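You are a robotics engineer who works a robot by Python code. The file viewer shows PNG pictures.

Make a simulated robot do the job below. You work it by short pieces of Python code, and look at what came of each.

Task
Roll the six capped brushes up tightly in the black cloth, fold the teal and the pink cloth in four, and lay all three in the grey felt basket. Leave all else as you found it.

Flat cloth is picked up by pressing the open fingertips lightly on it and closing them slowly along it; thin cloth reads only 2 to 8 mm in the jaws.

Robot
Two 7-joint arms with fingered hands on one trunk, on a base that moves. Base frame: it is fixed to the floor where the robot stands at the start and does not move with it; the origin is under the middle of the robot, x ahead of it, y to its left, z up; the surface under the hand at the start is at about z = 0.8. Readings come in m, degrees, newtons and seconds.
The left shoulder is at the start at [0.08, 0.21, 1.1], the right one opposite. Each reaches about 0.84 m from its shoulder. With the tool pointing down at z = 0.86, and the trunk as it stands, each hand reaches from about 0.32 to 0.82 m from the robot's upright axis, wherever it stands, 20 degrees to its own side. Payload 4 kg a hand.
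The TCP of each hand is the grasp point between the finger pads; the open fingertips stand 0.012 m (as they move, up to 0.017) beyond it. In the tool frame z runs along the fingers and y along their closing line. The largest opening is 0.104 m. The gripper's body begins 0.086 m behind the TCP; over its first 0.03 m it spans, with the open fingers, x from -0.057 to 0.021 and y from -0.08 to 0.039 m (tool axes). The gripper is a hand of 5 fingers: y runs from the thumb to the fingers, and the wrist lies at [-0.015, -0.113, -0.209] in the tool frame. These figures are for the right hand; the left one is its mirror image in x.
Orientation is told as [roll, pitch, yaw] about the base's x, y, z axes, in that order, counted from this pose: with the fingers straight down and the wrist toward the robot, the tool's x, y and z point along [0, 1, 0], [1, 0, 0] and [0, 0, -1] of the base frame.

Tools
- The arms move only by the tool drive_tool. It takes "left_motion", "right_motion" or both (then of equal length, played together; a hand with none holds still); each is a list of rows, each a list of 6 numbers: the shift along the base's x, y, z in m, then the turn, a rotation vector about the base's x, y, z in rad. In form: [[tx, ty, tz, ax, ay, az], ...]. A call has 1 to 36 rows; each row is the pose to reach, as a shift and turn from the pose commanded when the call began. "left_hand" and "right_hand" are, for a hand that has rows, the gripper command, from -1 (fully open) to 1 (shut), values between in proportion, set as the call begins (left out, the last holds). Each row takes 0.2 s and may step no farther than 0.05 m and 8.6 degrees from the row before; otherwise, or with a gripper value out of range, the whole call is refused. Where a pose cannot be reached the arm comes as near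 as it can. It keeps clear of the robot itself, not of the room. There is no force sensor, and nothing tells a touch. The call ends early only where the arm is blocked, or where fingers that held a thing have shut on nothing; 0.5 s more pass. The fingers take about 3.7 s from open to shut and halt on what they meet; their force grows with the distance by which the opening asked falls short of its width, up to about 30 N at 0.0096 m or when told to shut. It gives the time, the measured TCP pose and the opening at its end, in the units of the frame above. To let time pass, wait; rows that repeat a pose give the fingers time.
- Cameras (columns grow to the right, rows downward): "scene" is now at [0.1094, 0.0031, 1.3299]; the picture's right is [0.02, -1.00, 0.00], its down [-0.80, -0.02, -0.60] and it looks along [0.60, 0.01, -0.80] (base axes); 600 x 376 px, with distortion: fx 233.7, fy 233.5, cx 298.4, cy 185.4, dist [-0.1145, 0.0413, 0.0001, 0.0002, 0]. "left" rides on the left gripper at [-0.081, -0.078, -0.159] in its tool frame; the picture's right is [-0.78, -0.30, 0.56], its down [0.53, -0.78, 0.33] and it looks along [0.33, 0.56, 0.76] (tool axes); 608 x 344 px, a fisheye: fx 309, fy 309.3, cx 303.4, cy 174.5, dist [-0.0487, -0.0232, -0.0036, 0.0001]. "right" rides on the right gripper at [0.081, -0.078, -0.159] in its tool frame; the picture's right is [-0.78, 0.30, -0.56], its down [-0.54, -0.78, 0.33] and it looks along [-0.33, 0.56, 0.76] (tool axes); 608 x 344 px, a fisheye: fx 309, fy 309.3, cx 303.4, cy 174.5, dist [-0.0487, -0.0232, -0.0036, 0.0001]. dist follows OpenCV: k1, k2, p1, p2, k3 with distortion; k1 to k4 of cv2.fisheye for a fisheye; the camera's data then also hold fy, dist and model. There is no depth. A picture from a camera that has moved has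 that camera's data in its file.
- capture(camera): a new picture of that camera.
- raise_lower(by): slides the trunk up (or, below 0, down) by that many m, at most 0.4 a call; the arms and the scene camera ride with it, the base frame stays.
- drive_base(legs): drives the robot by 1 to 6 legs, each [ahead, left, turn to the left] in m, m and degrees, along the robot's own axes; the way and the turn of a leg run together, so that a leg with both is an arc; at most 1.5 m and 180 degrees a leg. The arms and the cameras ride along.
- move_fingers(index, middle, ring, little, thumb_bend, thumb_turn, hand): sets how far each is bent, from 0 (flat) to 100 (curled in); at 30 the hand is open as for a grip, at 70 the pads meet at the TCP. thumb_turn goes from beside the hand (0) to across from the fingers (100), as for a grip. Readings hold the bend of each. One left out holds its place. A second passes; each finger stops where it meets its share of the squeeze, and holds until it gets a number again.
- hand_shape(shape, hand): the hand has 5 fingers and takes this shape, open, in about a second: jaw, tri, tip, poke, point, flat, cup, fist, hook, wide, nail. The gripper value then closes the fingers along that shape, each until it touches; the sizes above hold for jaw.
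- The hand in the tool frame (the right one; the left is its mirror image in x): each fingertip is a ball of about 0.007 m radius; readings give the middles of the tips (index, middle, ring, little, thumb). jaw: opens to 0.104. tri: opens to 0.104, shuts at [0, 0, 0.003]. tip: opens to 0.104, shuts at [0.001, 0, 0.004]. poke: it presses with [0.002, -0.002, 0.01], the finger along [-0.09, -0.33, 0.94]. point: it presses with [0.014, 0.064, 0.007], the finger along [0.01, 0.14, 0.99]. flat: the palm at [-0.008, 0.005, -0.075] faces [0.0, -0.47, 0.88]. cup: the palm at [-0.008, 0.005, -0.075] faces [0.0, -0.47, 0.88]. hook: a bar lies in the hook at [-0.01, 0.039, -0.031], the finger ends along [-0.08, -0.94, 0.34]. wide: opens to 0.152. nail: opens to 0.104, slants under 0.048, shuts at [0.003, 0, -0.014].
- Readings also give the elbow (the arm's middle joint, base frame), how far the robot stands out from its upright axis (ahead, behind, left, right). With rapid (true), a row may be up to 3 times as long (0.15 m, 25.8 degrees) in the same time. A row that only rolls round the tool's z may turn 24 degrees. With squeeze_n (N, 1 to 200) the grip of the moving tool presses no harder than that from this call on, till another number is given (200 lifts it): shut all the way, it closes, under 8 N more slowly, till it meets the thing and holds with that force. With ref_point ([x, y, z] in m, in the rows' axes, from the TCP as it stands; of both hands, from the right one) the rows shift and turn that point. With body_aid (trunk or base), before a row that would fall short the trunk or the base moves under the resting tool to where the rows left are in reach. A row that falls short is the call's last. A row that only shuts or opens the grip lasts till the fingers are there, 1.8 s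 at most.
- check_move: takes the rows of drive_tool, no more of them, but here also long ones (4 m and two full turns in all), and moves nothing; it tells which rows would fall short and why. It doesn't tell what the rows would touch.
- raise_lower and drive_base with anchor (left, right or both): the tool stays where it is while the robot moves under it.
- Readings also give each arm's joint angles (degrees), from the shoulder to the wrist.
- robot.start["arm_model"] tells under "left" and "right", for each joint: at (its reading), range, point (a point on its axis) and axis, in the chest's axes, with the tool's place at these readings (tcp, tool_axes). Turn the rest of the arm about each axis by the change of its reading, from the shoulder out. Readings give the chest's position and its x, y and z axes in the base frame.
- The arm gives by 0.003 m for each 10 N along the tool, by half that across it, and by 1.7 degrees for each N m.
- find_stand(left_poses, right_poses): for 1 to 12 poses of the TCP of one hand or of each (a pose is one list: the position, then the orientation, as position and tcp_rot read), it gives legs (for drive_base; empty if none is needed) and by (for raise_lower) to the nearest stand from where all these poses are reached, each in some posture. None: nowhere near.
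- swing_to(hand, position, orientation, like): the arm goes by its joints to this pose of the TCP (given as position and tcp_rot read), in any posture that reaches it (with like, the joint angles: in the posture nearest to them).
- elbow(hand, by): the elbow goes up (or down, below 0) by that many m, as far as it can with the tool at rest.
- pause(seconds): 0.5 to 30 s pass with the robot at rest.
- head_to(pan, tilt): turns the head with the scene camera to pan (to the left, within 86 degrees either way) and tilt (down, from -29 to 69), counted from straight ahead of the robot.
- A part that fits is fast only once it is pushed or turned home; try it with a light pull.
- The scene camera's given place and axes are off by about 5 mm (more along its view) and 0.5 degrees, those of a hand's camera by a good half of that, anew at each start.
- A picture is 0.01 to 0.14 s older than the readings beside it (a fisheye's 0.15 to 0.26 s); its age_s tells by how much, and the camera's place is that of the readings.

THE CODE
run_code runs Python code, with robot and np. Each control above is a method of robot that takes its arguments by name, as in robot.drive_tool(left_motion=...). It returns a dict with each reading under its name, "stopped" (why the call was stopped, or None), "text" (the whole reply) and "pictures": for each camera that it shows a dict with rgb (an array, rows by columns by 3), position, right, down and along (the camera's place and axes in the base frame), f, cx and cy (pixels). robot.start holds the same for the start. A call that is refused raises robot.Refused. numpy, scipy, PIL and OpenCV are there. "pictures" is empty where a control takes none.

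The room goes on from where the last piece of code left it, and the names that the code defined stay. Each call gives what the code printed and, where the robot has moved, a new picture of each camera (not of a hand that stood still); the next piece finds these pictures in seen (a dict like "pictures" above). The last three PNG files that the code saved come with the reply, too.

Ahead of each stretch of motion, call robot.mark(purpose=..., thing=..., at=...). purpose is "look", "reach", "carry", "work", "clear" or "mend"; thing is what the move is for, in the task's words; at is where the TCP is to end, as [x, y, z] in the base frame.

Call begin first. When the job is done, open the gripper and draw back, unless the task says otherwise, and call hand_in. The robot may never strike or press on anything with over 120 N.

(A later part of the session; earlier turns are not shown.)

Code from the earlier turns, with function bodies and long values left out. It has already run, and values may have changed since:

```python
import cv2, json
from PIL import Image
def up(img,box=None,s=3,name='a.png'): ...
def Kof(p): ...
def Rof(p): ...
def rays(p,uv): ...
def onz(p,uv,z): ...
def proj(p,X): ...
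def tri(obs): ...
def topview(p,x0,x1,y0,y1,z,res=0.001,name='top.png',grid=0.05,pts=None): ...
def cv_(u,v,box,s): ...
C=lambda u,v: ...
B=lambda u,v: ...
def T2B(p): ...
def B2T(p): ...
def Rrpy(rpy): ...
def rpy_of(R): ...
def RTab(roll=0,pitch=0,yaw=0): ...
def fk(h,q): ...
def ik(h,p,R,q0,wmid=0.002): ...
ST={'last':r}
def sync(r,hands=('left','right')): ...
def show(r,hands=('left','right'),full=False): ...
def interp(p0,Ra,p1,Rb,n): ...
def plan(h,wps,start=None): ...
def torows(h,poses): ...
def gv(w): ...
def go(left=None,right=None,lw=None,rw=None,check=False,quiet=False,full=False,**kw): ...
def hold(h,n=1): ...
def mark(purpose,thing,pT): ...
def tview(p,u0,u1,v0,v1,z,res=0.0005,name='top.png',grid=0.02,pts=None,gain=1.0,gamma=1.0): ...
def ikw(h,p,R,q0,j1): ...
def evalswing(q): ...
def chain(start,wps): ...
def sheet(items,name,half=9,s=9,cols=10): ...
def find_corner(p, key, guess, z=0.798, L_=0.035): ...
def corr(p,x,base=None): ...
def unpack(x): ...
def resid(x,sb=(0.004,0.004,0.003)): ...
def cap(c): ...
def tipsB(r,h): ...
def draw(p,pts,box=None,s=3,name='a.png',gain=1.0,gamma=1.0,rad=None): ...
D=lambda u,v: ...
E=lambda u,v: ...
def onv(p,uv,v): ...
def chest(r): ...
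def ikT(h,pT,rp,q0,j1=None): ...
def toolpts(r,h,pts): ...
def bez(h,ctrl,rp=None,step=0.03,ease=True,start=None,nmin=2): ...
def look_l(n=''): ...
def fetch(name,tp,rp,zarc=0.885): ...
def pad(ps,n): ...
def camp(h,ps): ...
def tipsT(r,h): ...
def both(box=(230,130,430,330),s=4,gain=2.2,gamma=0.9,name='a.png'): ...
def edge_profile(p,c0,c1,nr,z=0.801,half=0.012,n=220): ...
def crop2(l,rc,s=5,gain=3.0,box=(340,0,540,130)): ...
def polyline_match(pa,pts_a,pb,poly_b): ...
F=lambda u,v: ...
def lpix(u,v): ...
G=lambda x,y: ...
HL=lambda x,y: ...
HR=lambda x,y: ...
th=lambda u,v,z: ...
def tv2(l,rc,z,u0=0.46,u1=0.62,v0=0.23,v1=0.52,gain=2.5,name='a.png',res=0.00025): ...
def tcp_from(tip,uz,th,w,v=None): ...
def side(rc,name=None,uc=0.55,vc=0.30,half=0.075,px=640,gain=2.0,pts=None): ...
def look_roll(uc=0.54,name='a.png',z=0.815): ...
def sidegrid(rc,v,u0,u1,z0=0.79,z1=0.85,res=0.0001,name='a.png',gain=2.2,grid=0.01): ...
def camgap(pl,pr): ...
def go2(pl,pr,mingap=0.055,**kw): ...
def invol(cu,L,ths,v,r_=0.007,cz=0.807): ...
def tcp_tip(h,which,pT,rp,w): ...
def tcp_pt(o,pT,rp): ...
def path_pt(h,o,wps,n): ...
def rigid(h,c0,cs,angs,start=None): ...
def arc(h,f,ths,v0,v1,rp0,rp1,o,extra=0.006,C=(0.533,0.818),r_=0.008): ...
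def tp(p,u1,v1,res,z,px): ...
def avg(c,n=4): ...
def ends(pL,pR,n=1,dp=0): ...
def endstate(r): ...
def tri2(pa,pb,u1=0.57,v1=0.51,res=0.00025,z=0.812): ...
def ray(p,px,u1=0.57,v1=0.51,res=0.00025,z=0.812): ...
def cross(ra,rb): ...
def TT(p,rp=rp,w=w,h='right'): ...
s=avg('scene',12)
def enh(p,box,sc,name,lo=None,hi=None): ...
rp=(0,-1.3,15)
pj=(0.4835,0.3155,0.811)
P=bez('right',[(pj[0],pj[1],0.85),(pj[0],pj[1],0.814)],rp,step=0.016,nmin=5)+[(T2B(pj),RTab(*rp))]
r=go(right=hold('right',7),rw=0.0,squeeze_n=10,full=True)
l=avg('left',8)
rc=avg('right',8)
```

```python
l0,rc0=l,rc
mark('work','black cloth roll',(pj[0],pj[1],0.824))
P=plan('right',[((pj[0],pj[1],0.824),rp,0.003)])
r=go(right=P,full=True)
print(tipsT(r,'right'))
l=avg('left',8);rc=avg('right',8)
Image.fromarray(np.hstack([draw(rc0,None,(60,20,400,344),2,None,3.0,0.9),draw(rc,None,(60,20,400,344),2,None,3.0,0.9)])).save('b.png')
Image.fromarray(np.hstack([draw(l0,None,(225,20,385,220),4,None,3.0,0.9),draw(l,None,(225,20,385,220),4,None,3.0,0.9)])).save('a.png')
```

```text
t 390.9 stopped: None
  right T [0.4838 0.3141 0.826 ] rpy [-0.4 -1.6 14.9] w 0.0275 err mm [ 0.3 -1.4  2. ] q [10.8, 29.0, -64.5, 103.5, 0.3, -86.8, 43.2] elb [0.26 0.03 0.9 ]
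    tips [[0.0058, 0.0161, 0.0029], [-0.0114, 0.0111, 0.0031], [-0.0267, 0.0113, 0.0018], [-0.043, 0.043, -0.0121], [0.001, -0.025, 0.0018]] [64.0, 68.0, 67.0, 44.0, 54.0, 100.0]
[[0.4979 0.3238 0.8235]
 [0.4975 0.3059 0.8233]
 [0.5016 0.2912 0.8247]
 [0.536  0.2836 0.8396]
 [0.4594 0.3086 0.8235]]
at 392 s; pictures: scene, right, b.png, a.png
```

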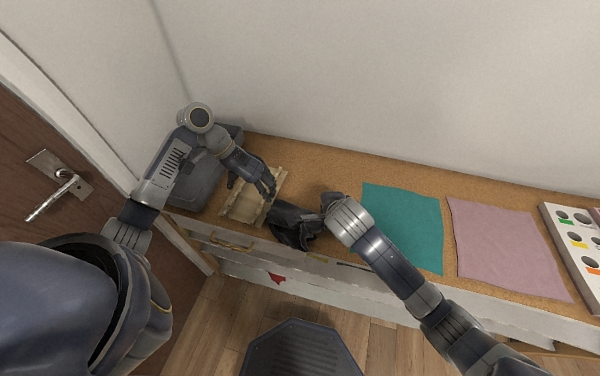

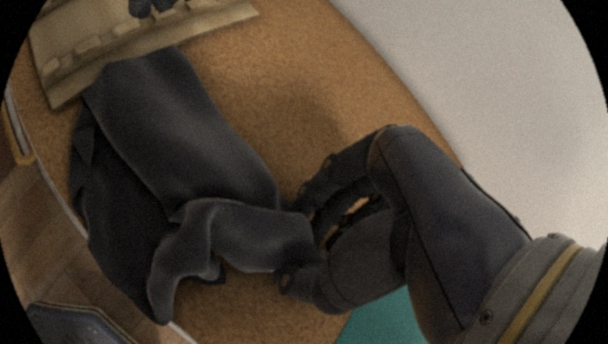

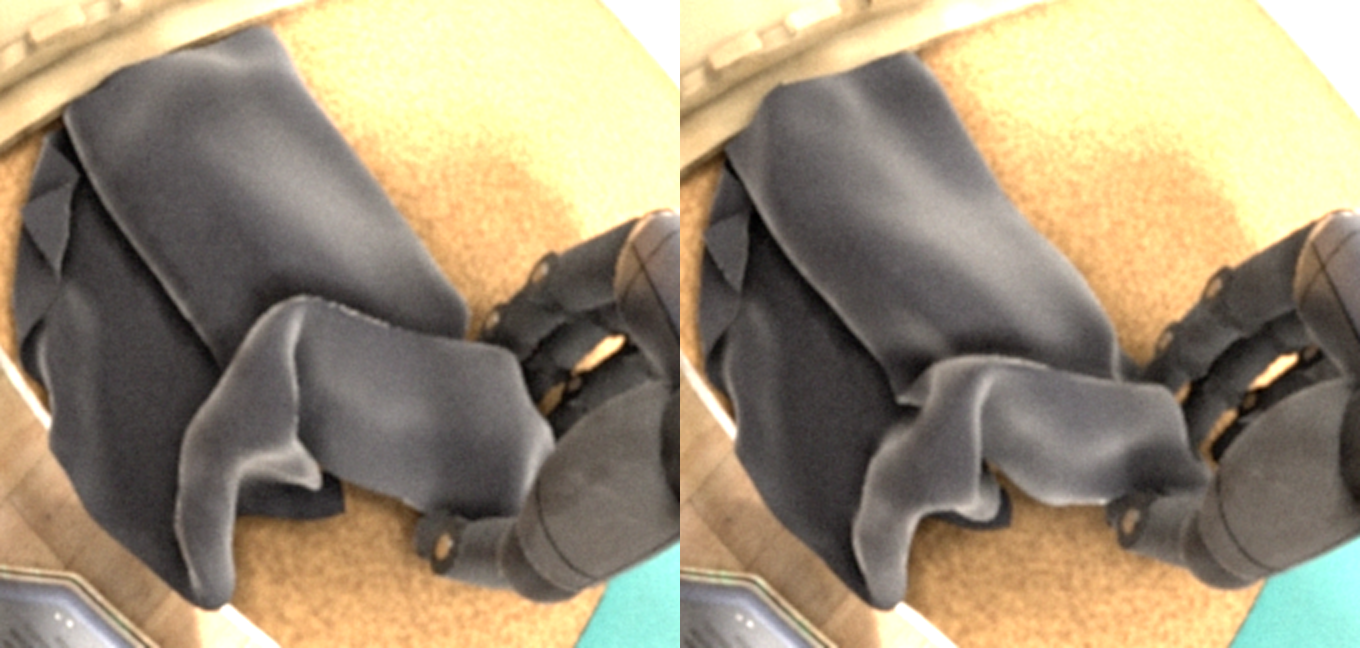

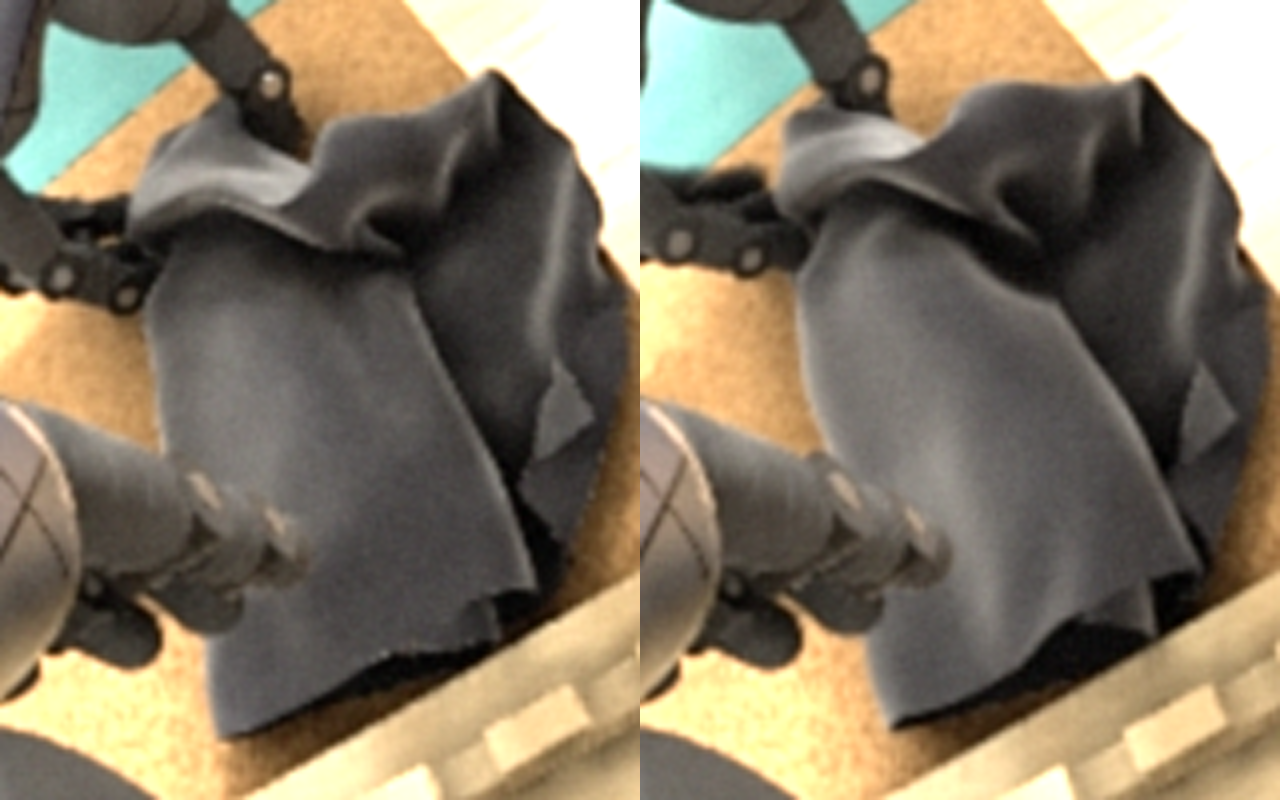

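```python
l=avg('left',16);rc=avg('right',16);s1=avg('scene',12)
tview(rc,0.37,0.57,0.23,0.51,0.815,0.00025,'top.png',0.02,gain=3.0)
tview(l,0.37,0.57,0.23,0.51,0.815,0.00025,'a.png',0.02,gain=3.0)
draw(s1,None,(255,175,365,260),10,'b.png',2.6,1.0);
```

```text
at 392 s; pictures: top.png, a.png, b.png
```

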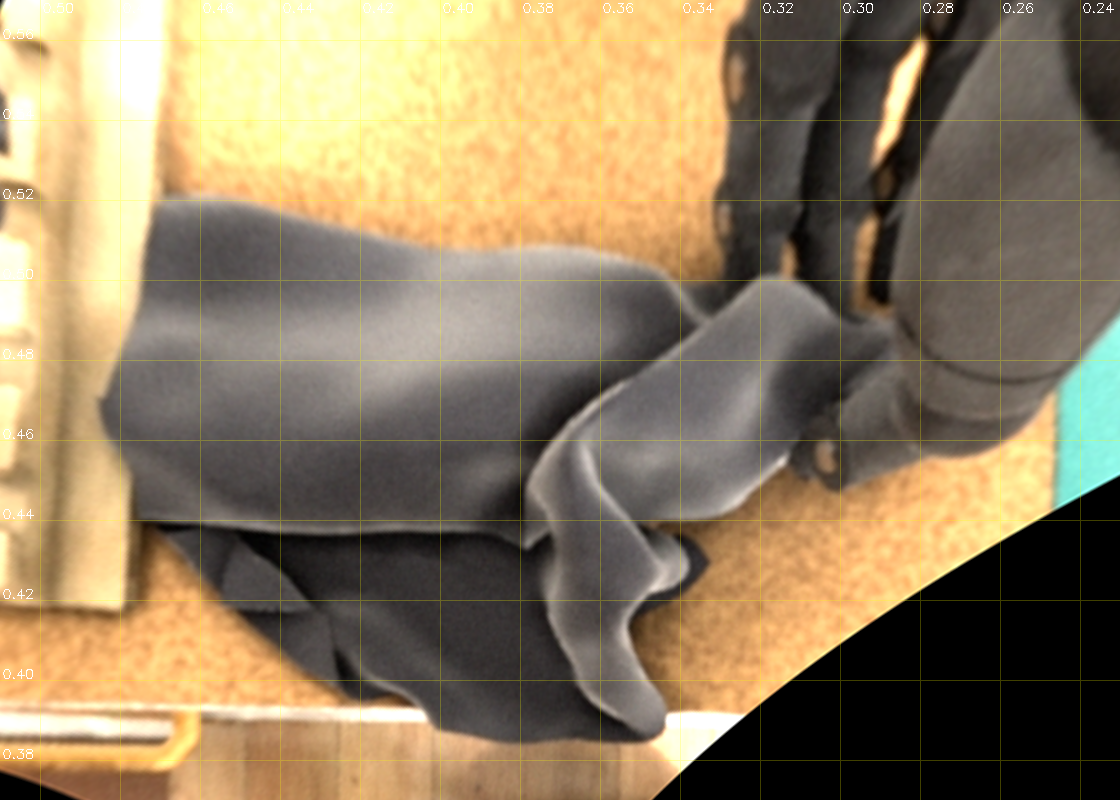

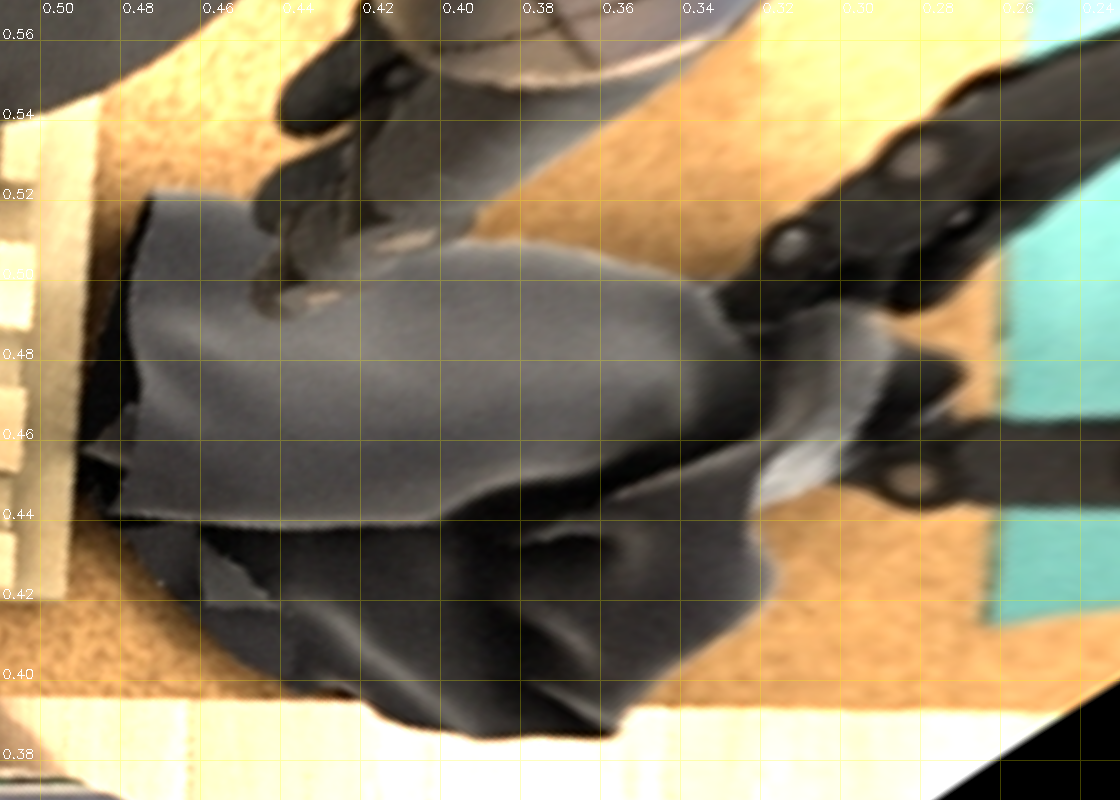

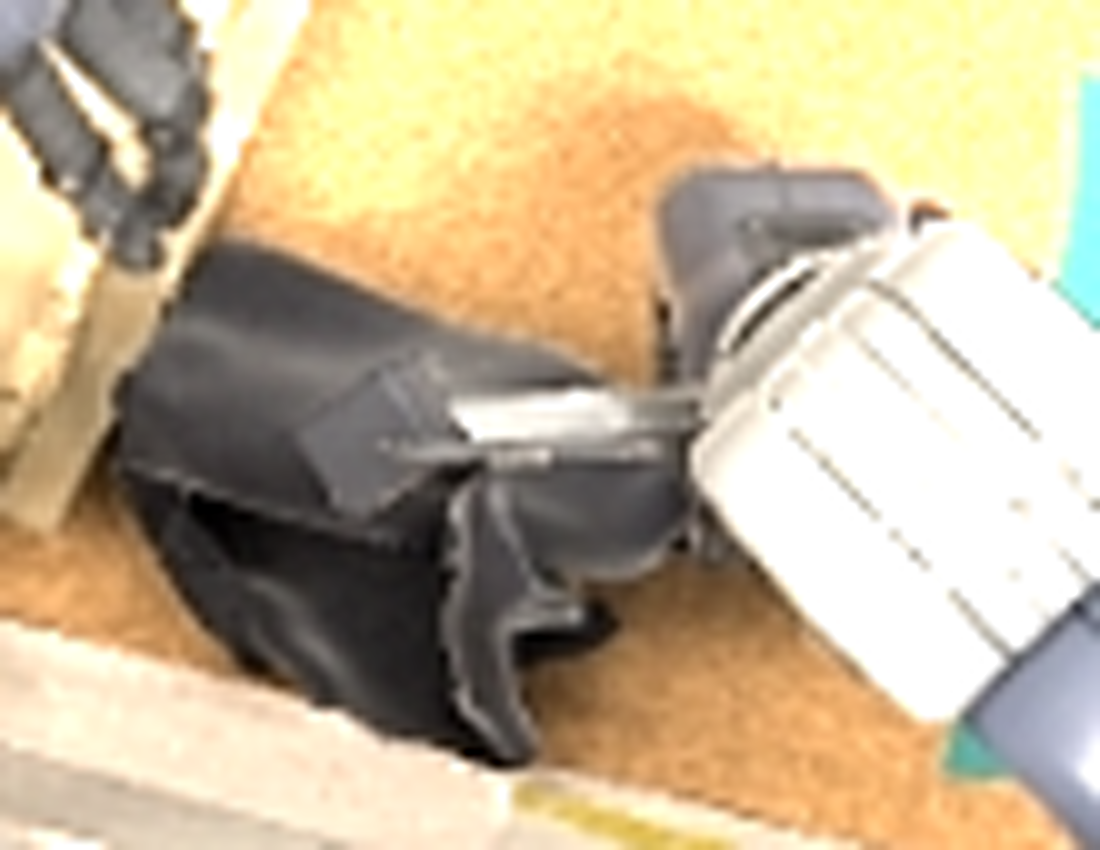

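```python
for pT,rp_ in [((0.50,0.56,0.885),(0,-35,-66)),((0.50,0.55,0.885),(0,-30,-66)),((0.49,0.56,0.88),(0,-38,-60))]:
    P=bez('left',[pT],rp_,step=0.02)
    print(pT,rp_,B2T(camp('left',P[-1:]))[0].round(3),ikT('left',pT,rp_,ST['last']['left_joint angles']))
    go(left=P,check=True)
```

```text
(0.5, 0.56, 0.885) (0, -35, -66) [0.363 0.669 0.971] (array([ 76.4459,  39.5595, -57.2021,  77.8314, 104.6668, -89.6825, -79.2842]), np.float64(7.681328687169489e-06), np.float64(0.0013009048825298798), array([[0.1242, 0.4869, 1.2302],
       [0.1243, 0.487 , 1.1602],
       [0.1372, 0.543 , 1.0909],
       [0.1491, 0.6692, 0.9223],
       [0.2388, 0.6908, 0.9556],
       [0.4271, 0.7606, 0.9914],
       [0.4542, 0.6998, 0.9697]]))
8 rows every row is in reach
left fingertips at the last pose, as now bent (base frame): [[0.575, 0.446, 0.916], [0.591, 0.449, 0.915], [0.607, 0.456, 0.919], [0.617, 0.473, 0.932], [0.552, 0.54, 0.849]]
(0.5, 0.55, 0.885) (0, -30, -66) [0.366 0.651 0.984] (array([ 76.7107,  41.0789, -60.2598,  82.0959, 101.5362, -87.1783, -74.9505]), np.float64(7.39283477522324e-06), np.float64(0.0010603809842860438), array([[0.1242, 0.4869, 1.2302],
       [0.1243, 0.487 , 1.1602],
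       [0.1373, 0.5448, 1.0924],
       [0.1493, 0.6762, 0.9278],
       [0.2393, 0.6887, 0.9647],
       [0.4312, 0.7414, 1.0095],
       [0.4575, 0.6826, 0.9821]]))
7 rows every row is in reach
left fingertips at the last pose, as now bent (base frame): [[0.574, 0.433, 0.911], [0.591, 0.437, 0.911], [0.607, 0.443, 0.915], [0.617, 0.459, 0.928], [0.55, 0.532, 0.854]]
(0.49, 0.56, 0.88) (0, -38, -60) [0.34  0.658 0.957] (array([ 76.2053,  28.6087, -45.7001,  82.7466,  95.9967, -93.245 , -77.613 ]), np.float64(9.35043903784738e-06), np.float64(0.0011874515678319535), array([[0.1242, 0.4869, 1.2302],
       [0.1243, 0.487 , 1.1602],
       [0.1342, 0.5291, 1.0812],
       [0.1405, 0.6186, 0.8903],
       [0.2216, 0.6571, 0.9298],
       [0.3939, 0.7565, 0.9751],
       [0.4277, 0.698 , 0.9569]]))
9 rows every row is in reach
left fingertips at the last pose, as now bent (base frame): [[0.569, 0.449, 0.913], [0.585, 0.455, 0.913], [0.6, 0.463, 0.917], [0.608, 0.482, 0.928], [0.538, 0.537, 0.842]]
at 392 s; pictures: scene
```

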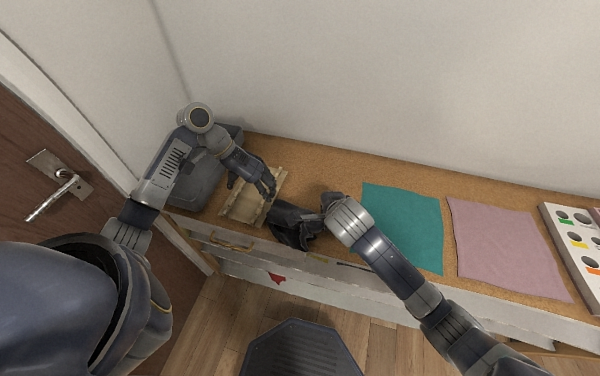

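```python
pT=(0.545,0.525,0.882);rp_=(0,-36,-88)
mark('look','black cloth roll',pT)
P=bez('left',[pT],rp_,step=0.02)
go(left=P,check=True)
r=go(left=P,lw=0.085)
l=avg('left',16);print(B2T(l['position']))
side(l,'a.png',0.475,0.46,0.065,1000,3.2)
sidegrid(l,0.455,0.42,0.54,0.79,0.86,0.00012,'b.png',3.5);
```

```text
7 rows every row is in reach
left fingertips at the last pose, as now bent (base frame): [[0.596, 0.406, 0.913], [0.613, 0.403, 0.913], [0.63, 0.403, 0.917], [0.646, 0.416, 0.929], [0.61, 0.5, 0.845]]
t 393.6 stopped: None
  left T [0.5453 0.5258 0.8817] rpy [ -0.  -36.2 -88.1] w 0.089 err mm [ 0.3  0.8 -0.3] q [49.0, 51.3, -45.9, 50.4, 107.0, -103.6, -93.1] elb [0.26 0.67 0.96]
[0.4606 0.677  0.9625]
at 394 s; pictures: scene, right, left, a.png, b.png
```

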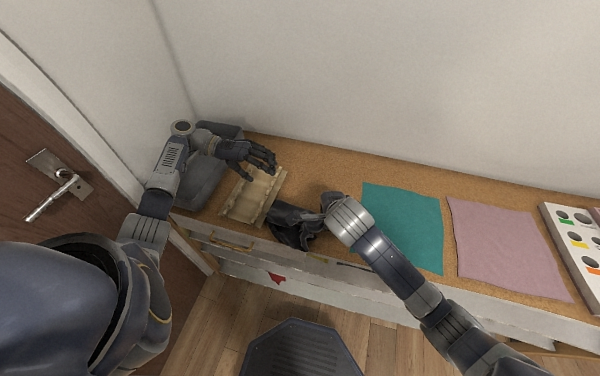

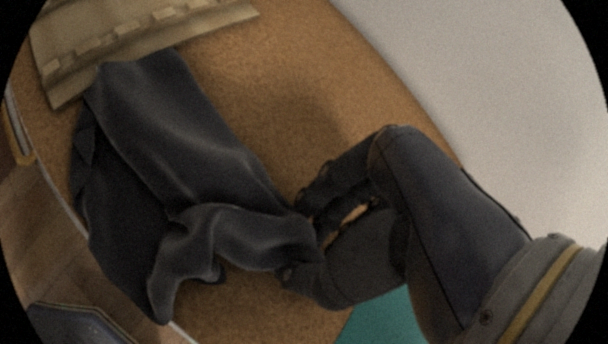

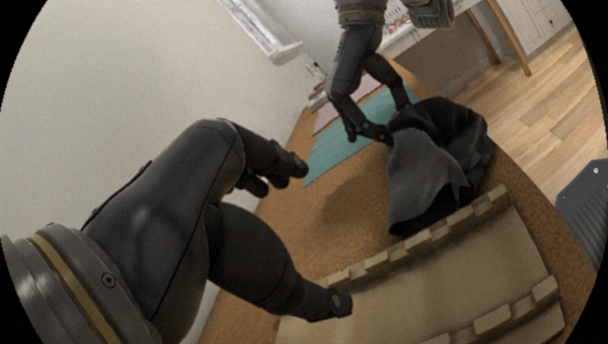

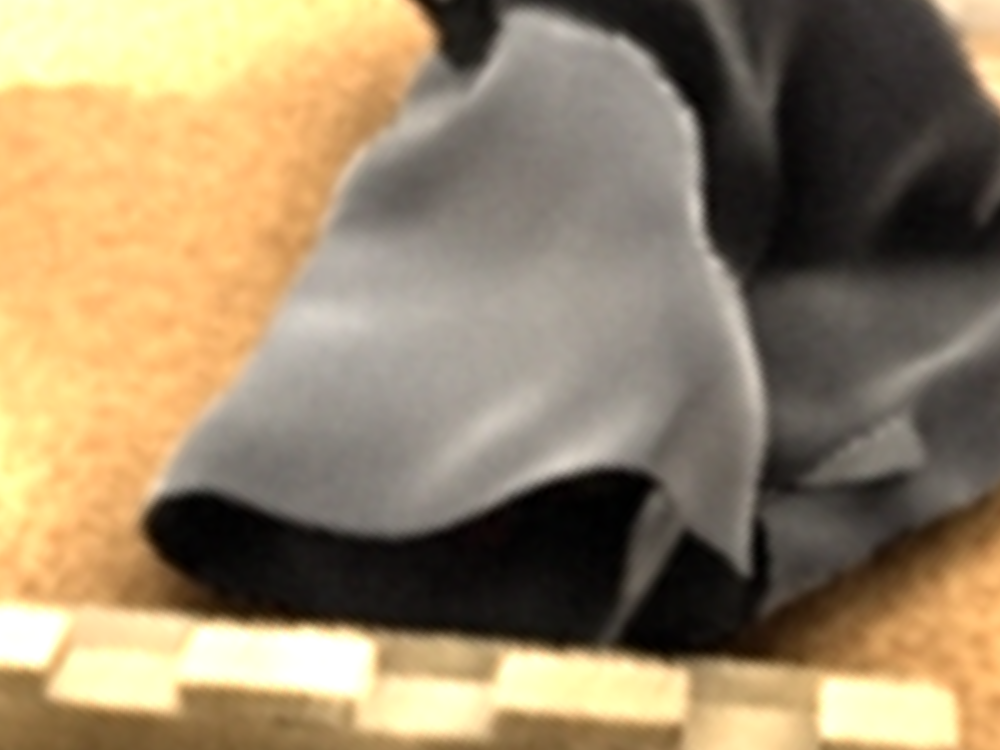

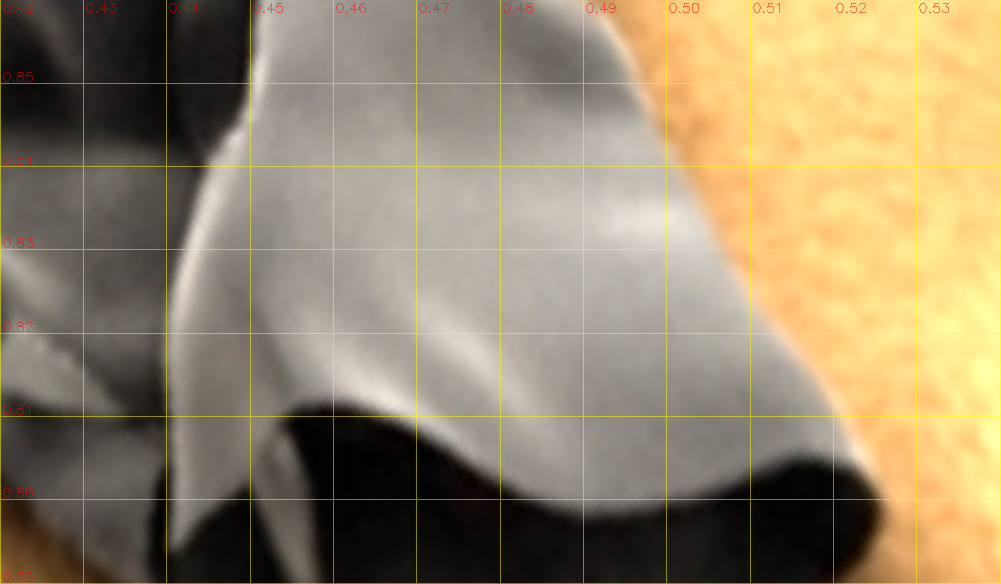

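```python
show(ST['last'],('right',),True);print(tipsT(ST['last'],'right'))
l=avg('left',24);rc=avg('right',8)
side(l,'a.png',0.475,0.47,0.05,1000,9)
side(l,'b.png',0.475,0.36,0.09,1000,2.8)
tview(rc,0.37,0.57,0.23,0.51,0.815,0.00025,'top.png',0.02,gain=3.0);
```

```text
t 393.6 stopped: None
  right T [0.484  0.3143 0.827 ] rpy [-0.3 -1.6 14.9] w 0.0118 err mm [ 0.5 -1.2  3. ] q [10.7, 29.2, -64.3, 103.6, 0.5, -87.0, 43.2] elb [0.26 0.03 0.89]
    tips [[0.0061, 0.01, 0.0043], [-0.0118, 0.0026, 0.0043], [-0.0276, 0.0028, 0.0011], [-0.043, 0.043, -0.0121], [-0.0006, -0.0221, 0.0029]] [67.0, 71.0, 71.0, 44.0, 59.0, 100.0]
[[0.4922 0.3228 0.8229]
 [0.4896 0.3036 0.8228]
 [0.4938 0.2884 0.8261]
 [0.5362 0.2838 0.8405]
 [0.4628 0.3081 0.8235]]
at 394 s; pictures: a.png, b.png, top.png
```

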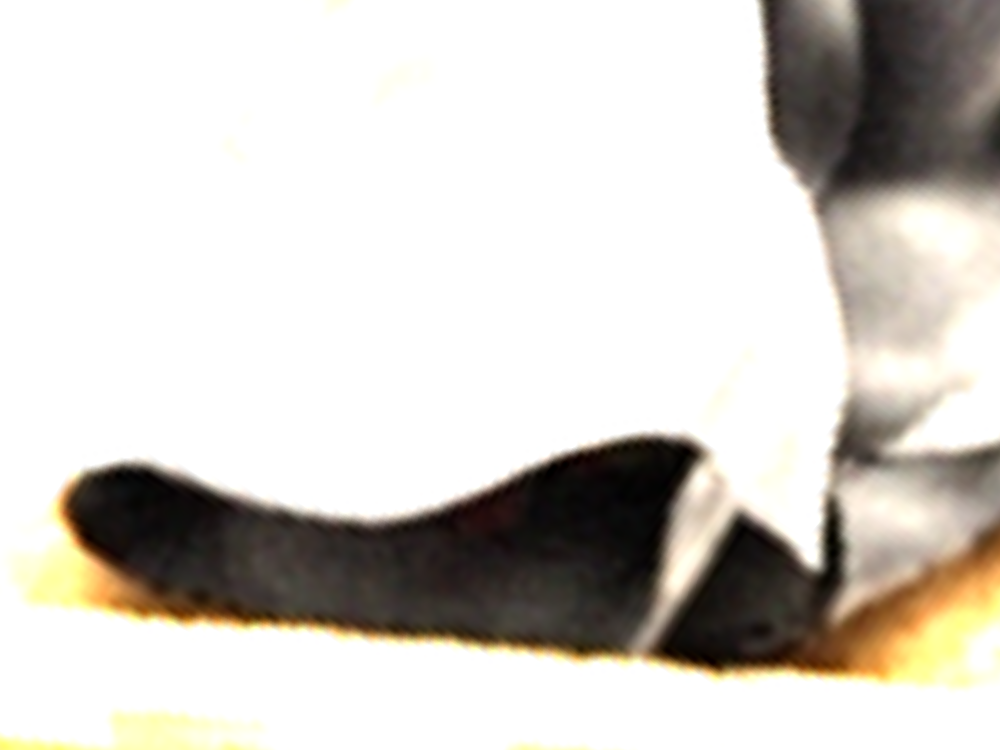

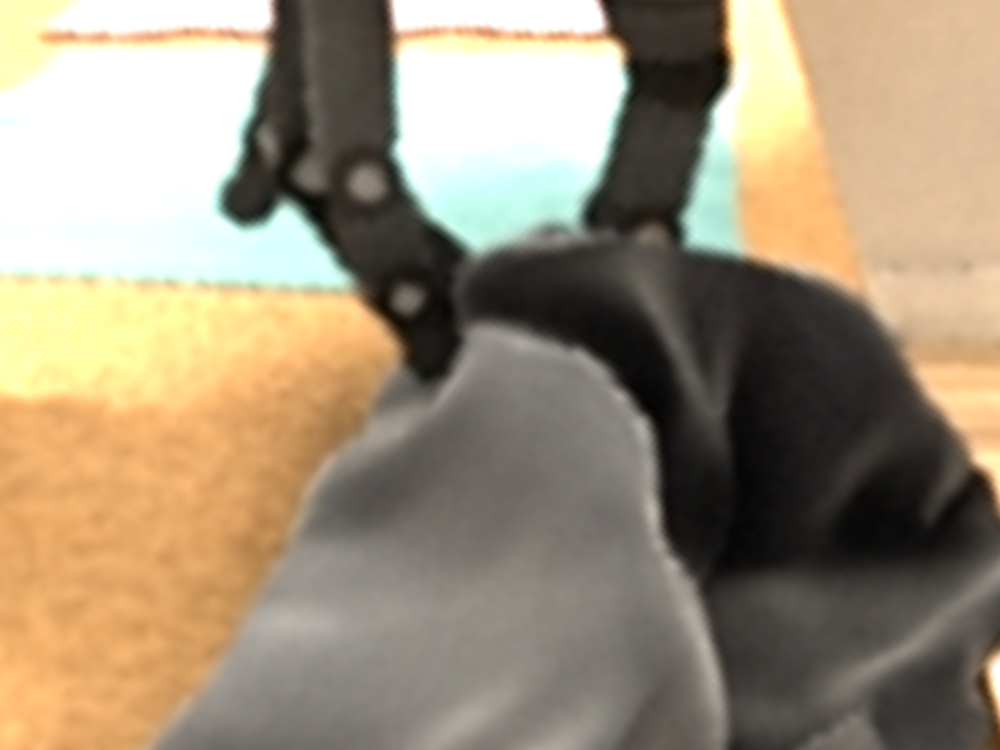

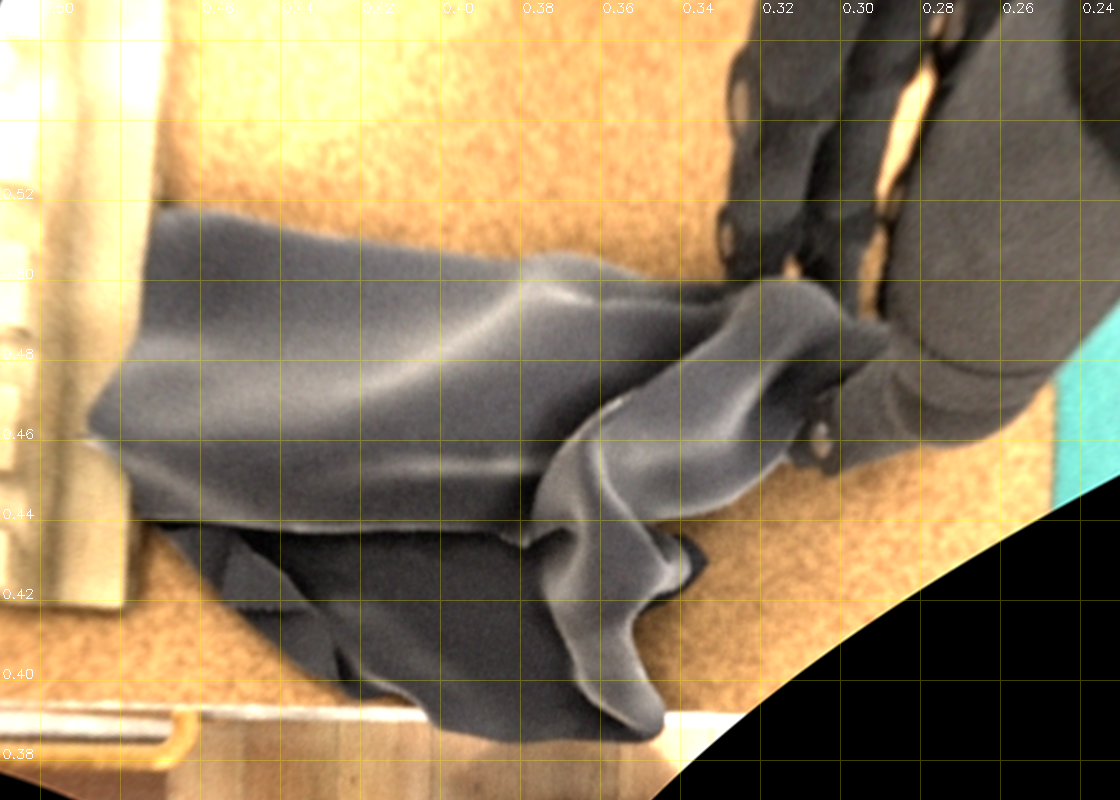

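```python
l0=l
mark('work','black cloth roll',(pj[0]-0.003,pj[1]-0.004,0.837))
P=plan('right',[((pj[0]-0.003,pj[1]-0.004,0.837),rp,0.003)])
r=go(right=P,full=True)
print(tipsT(r,'right'))
l=avg('left',12);rc=avg('right',8)
Image.fromarray(np.hstack([side(l0,None,0.475,0.38,0.085,700,2.8),side(l,None,0.475,0.38,0.085,700,2.8)])).save('a.png')
tview(rc,0.37,0.57,0.23,0.51,0.82,0.00025,'top.png',0.02,gain=3.0);
```

```text
t 395.3 stopped: None
  right T [0.4814 0.3104 0.8372] rpy [-0.4 -1.5 14.9] w 0.0064 err mm [ 0.9 -1.1  0.2] q [10.7, 29.7, -63.7, 105.5, 1.1, -89.2, 42.7] elb [0.26 0.03 0.9 ]
    tips [[0.0065, 0.0049, 0.0032], [-0.0117, 0.0012, 0.0033], [-0.0274, 0.001, 0.0008], [-0.043, 0.043, -0.0121], [0.0005, -0.0139, 0.0021]] [71.0, 72.0, 72.0, 44.0, 63.0, 100.0]
[[0.4846 0.3179 0.8341]
 [0.4857 0.2994 0.834 ]
 [0.4895 0.2842 0.8366]
 [0.5337 0.2799 0.8507]
 [0.4679 0.3073 0.8347]]
at 397 s; pictures: scene, right, a.png, top.png
```

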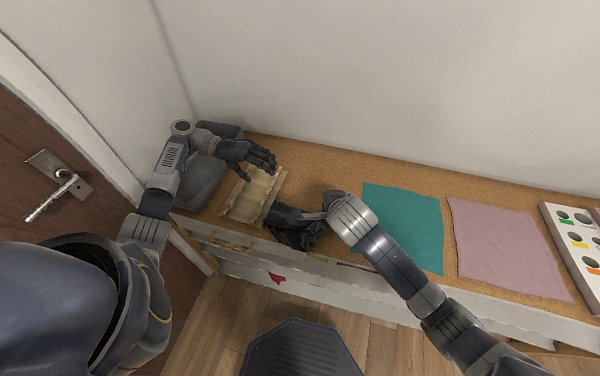

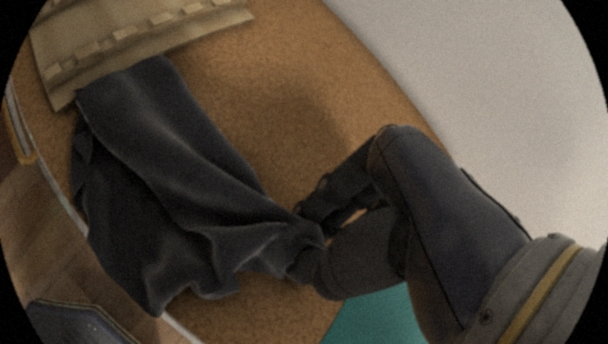

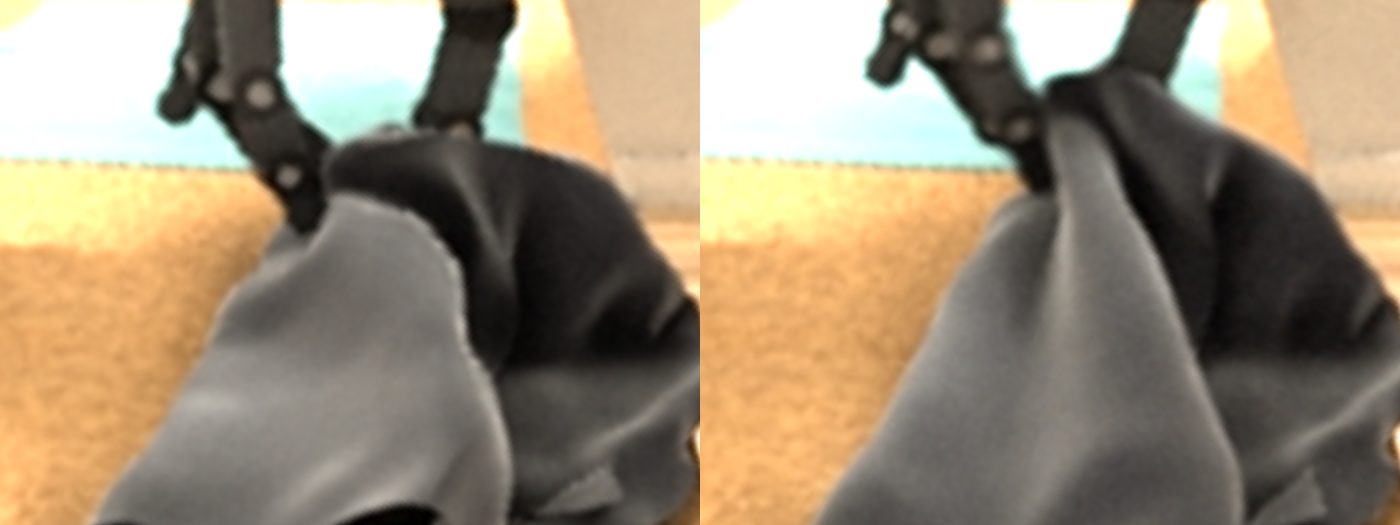

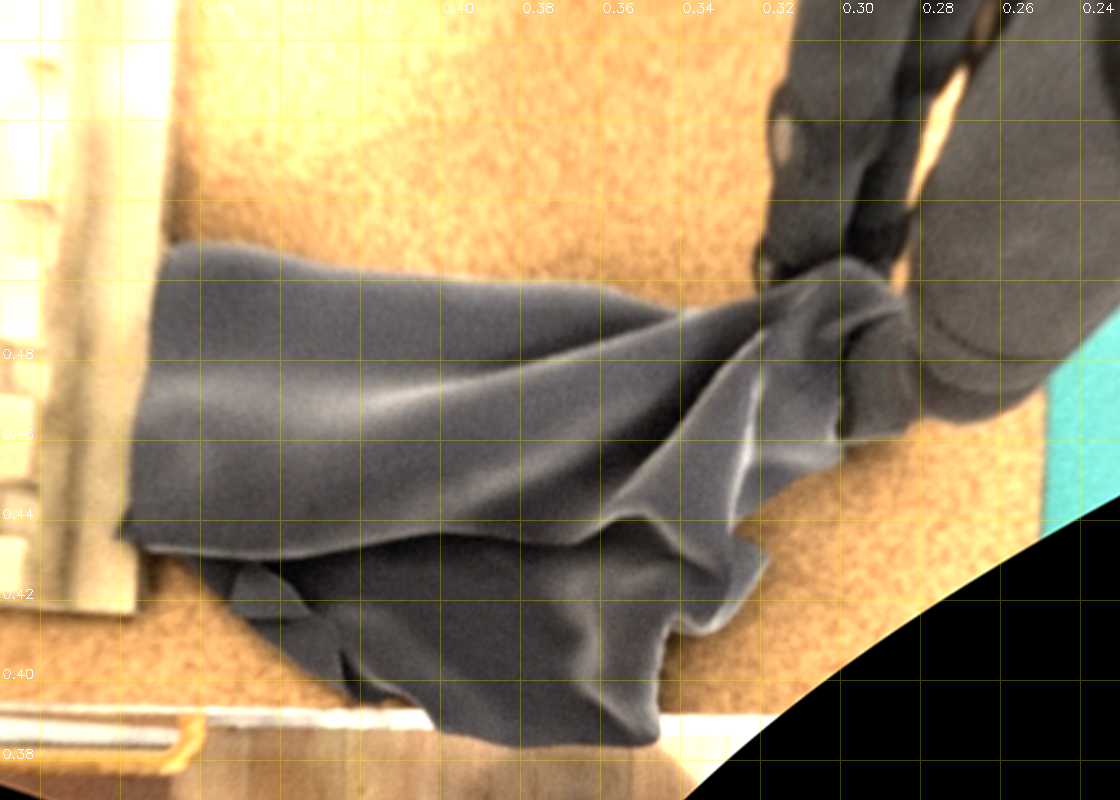

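```python
l=avg('left',16);rc=avg('right',12);s1=avg('scene',12)
print(B2T(l['position']),B2T(rc['position']),B2T(s1['position']))
tview(l,0.37,0.57,0.23,0.51,0.82,0.00025,'a.png',0.02,gain=2.4)
tview(s1,0.37,0.57,0.23,0.51,0.82,0.00025,'top.png',0.02,gain=2.2)
side(l,'b.png',0.475,0.47,0.05,1000,8);
```

```text
[0.4608 0.677  0.9627] [0.3814 0.3712 0.9892] [0.1596 0.2995 1.3941]
at 401 s; pictures: a.png, top.png, b.png
```

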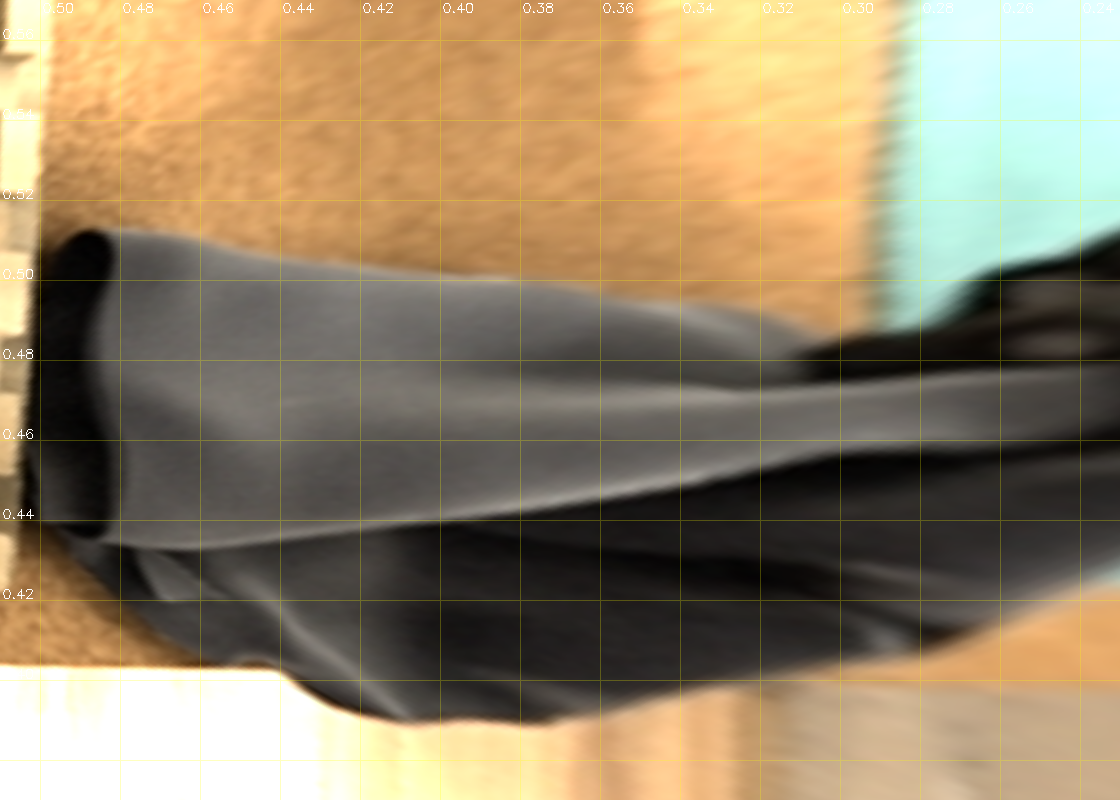

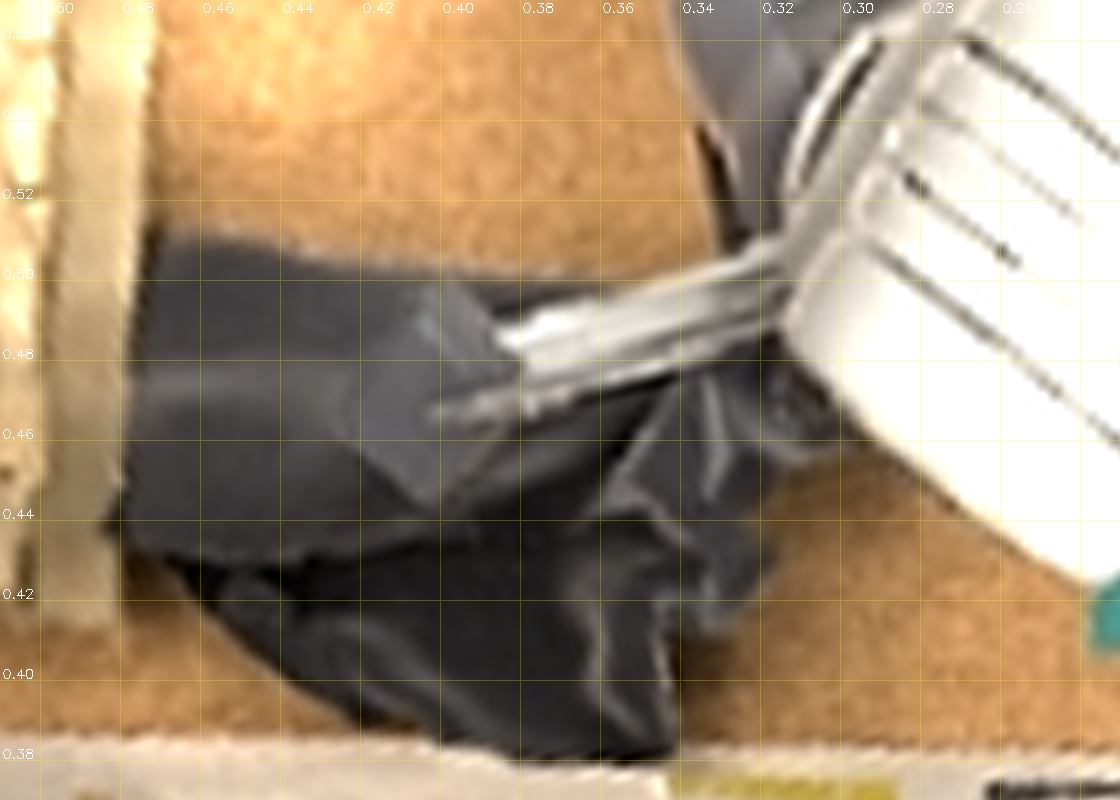

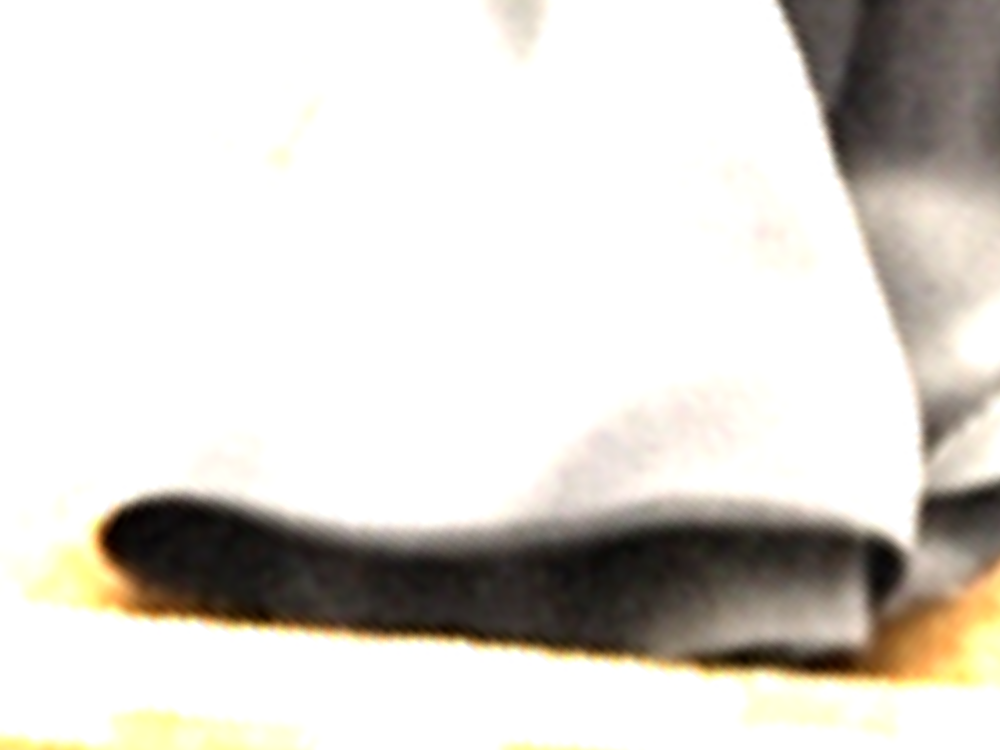

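```python
l0=l;rc0=rc
mark('work','black cloth roll',(0.4805,0.3095,0.849))
P=plan('right',[((0.4805,0.3095,0.849),rp,0.004)])
r=go(right=P,full=True)
print(tipsT(r,'right'))
l=avg('left',8);rc=avg('right',6)
Image.fromarray(np.hstack([side(l0,None,0.475,0.38,0.085,700,2.8),side(l,None,0.475,0.38,0.085,700,2.8)])).save('a.png')
tview(rc,0.37,0.57,0.23,0.51,0.82,0.00025,'top.png',0.02,gain=3.0);
```

```text
t 402.6 stopped: None
  right T [0.4814 0.3091 0.8492] rpy [-0.4 -1.5 14.9] w 0.0007 err mm [ 0.9 -0.4  0.2] q [9.9, 31.2, -62.4, 106.6, 2.4, -91.4, 42.5] elb [0.27 0.03 0.9 ]
    tips [[0.0063, 0.0023, 0.003], [-0.0115, -0.0006, 0.0037], [-0.0274, 0.001, 0.0008], [-0.043, 0.043, -0.0121], [0.0015, -0.0129, 0.0022]] [71.0, 72.0, 72.0, 44.0, 65.0, 100.0]
[[0.4821 0.3157 0.8462]
 [0.4839 0.2978 0.8456]
 [0.4894 0.2828 0.8486]
 [0.5337 0.2786 0.8627]
 [0.4686 0.3072 0.8467]]
at 403 s; pictures: scene, right, a.png, top.png
```

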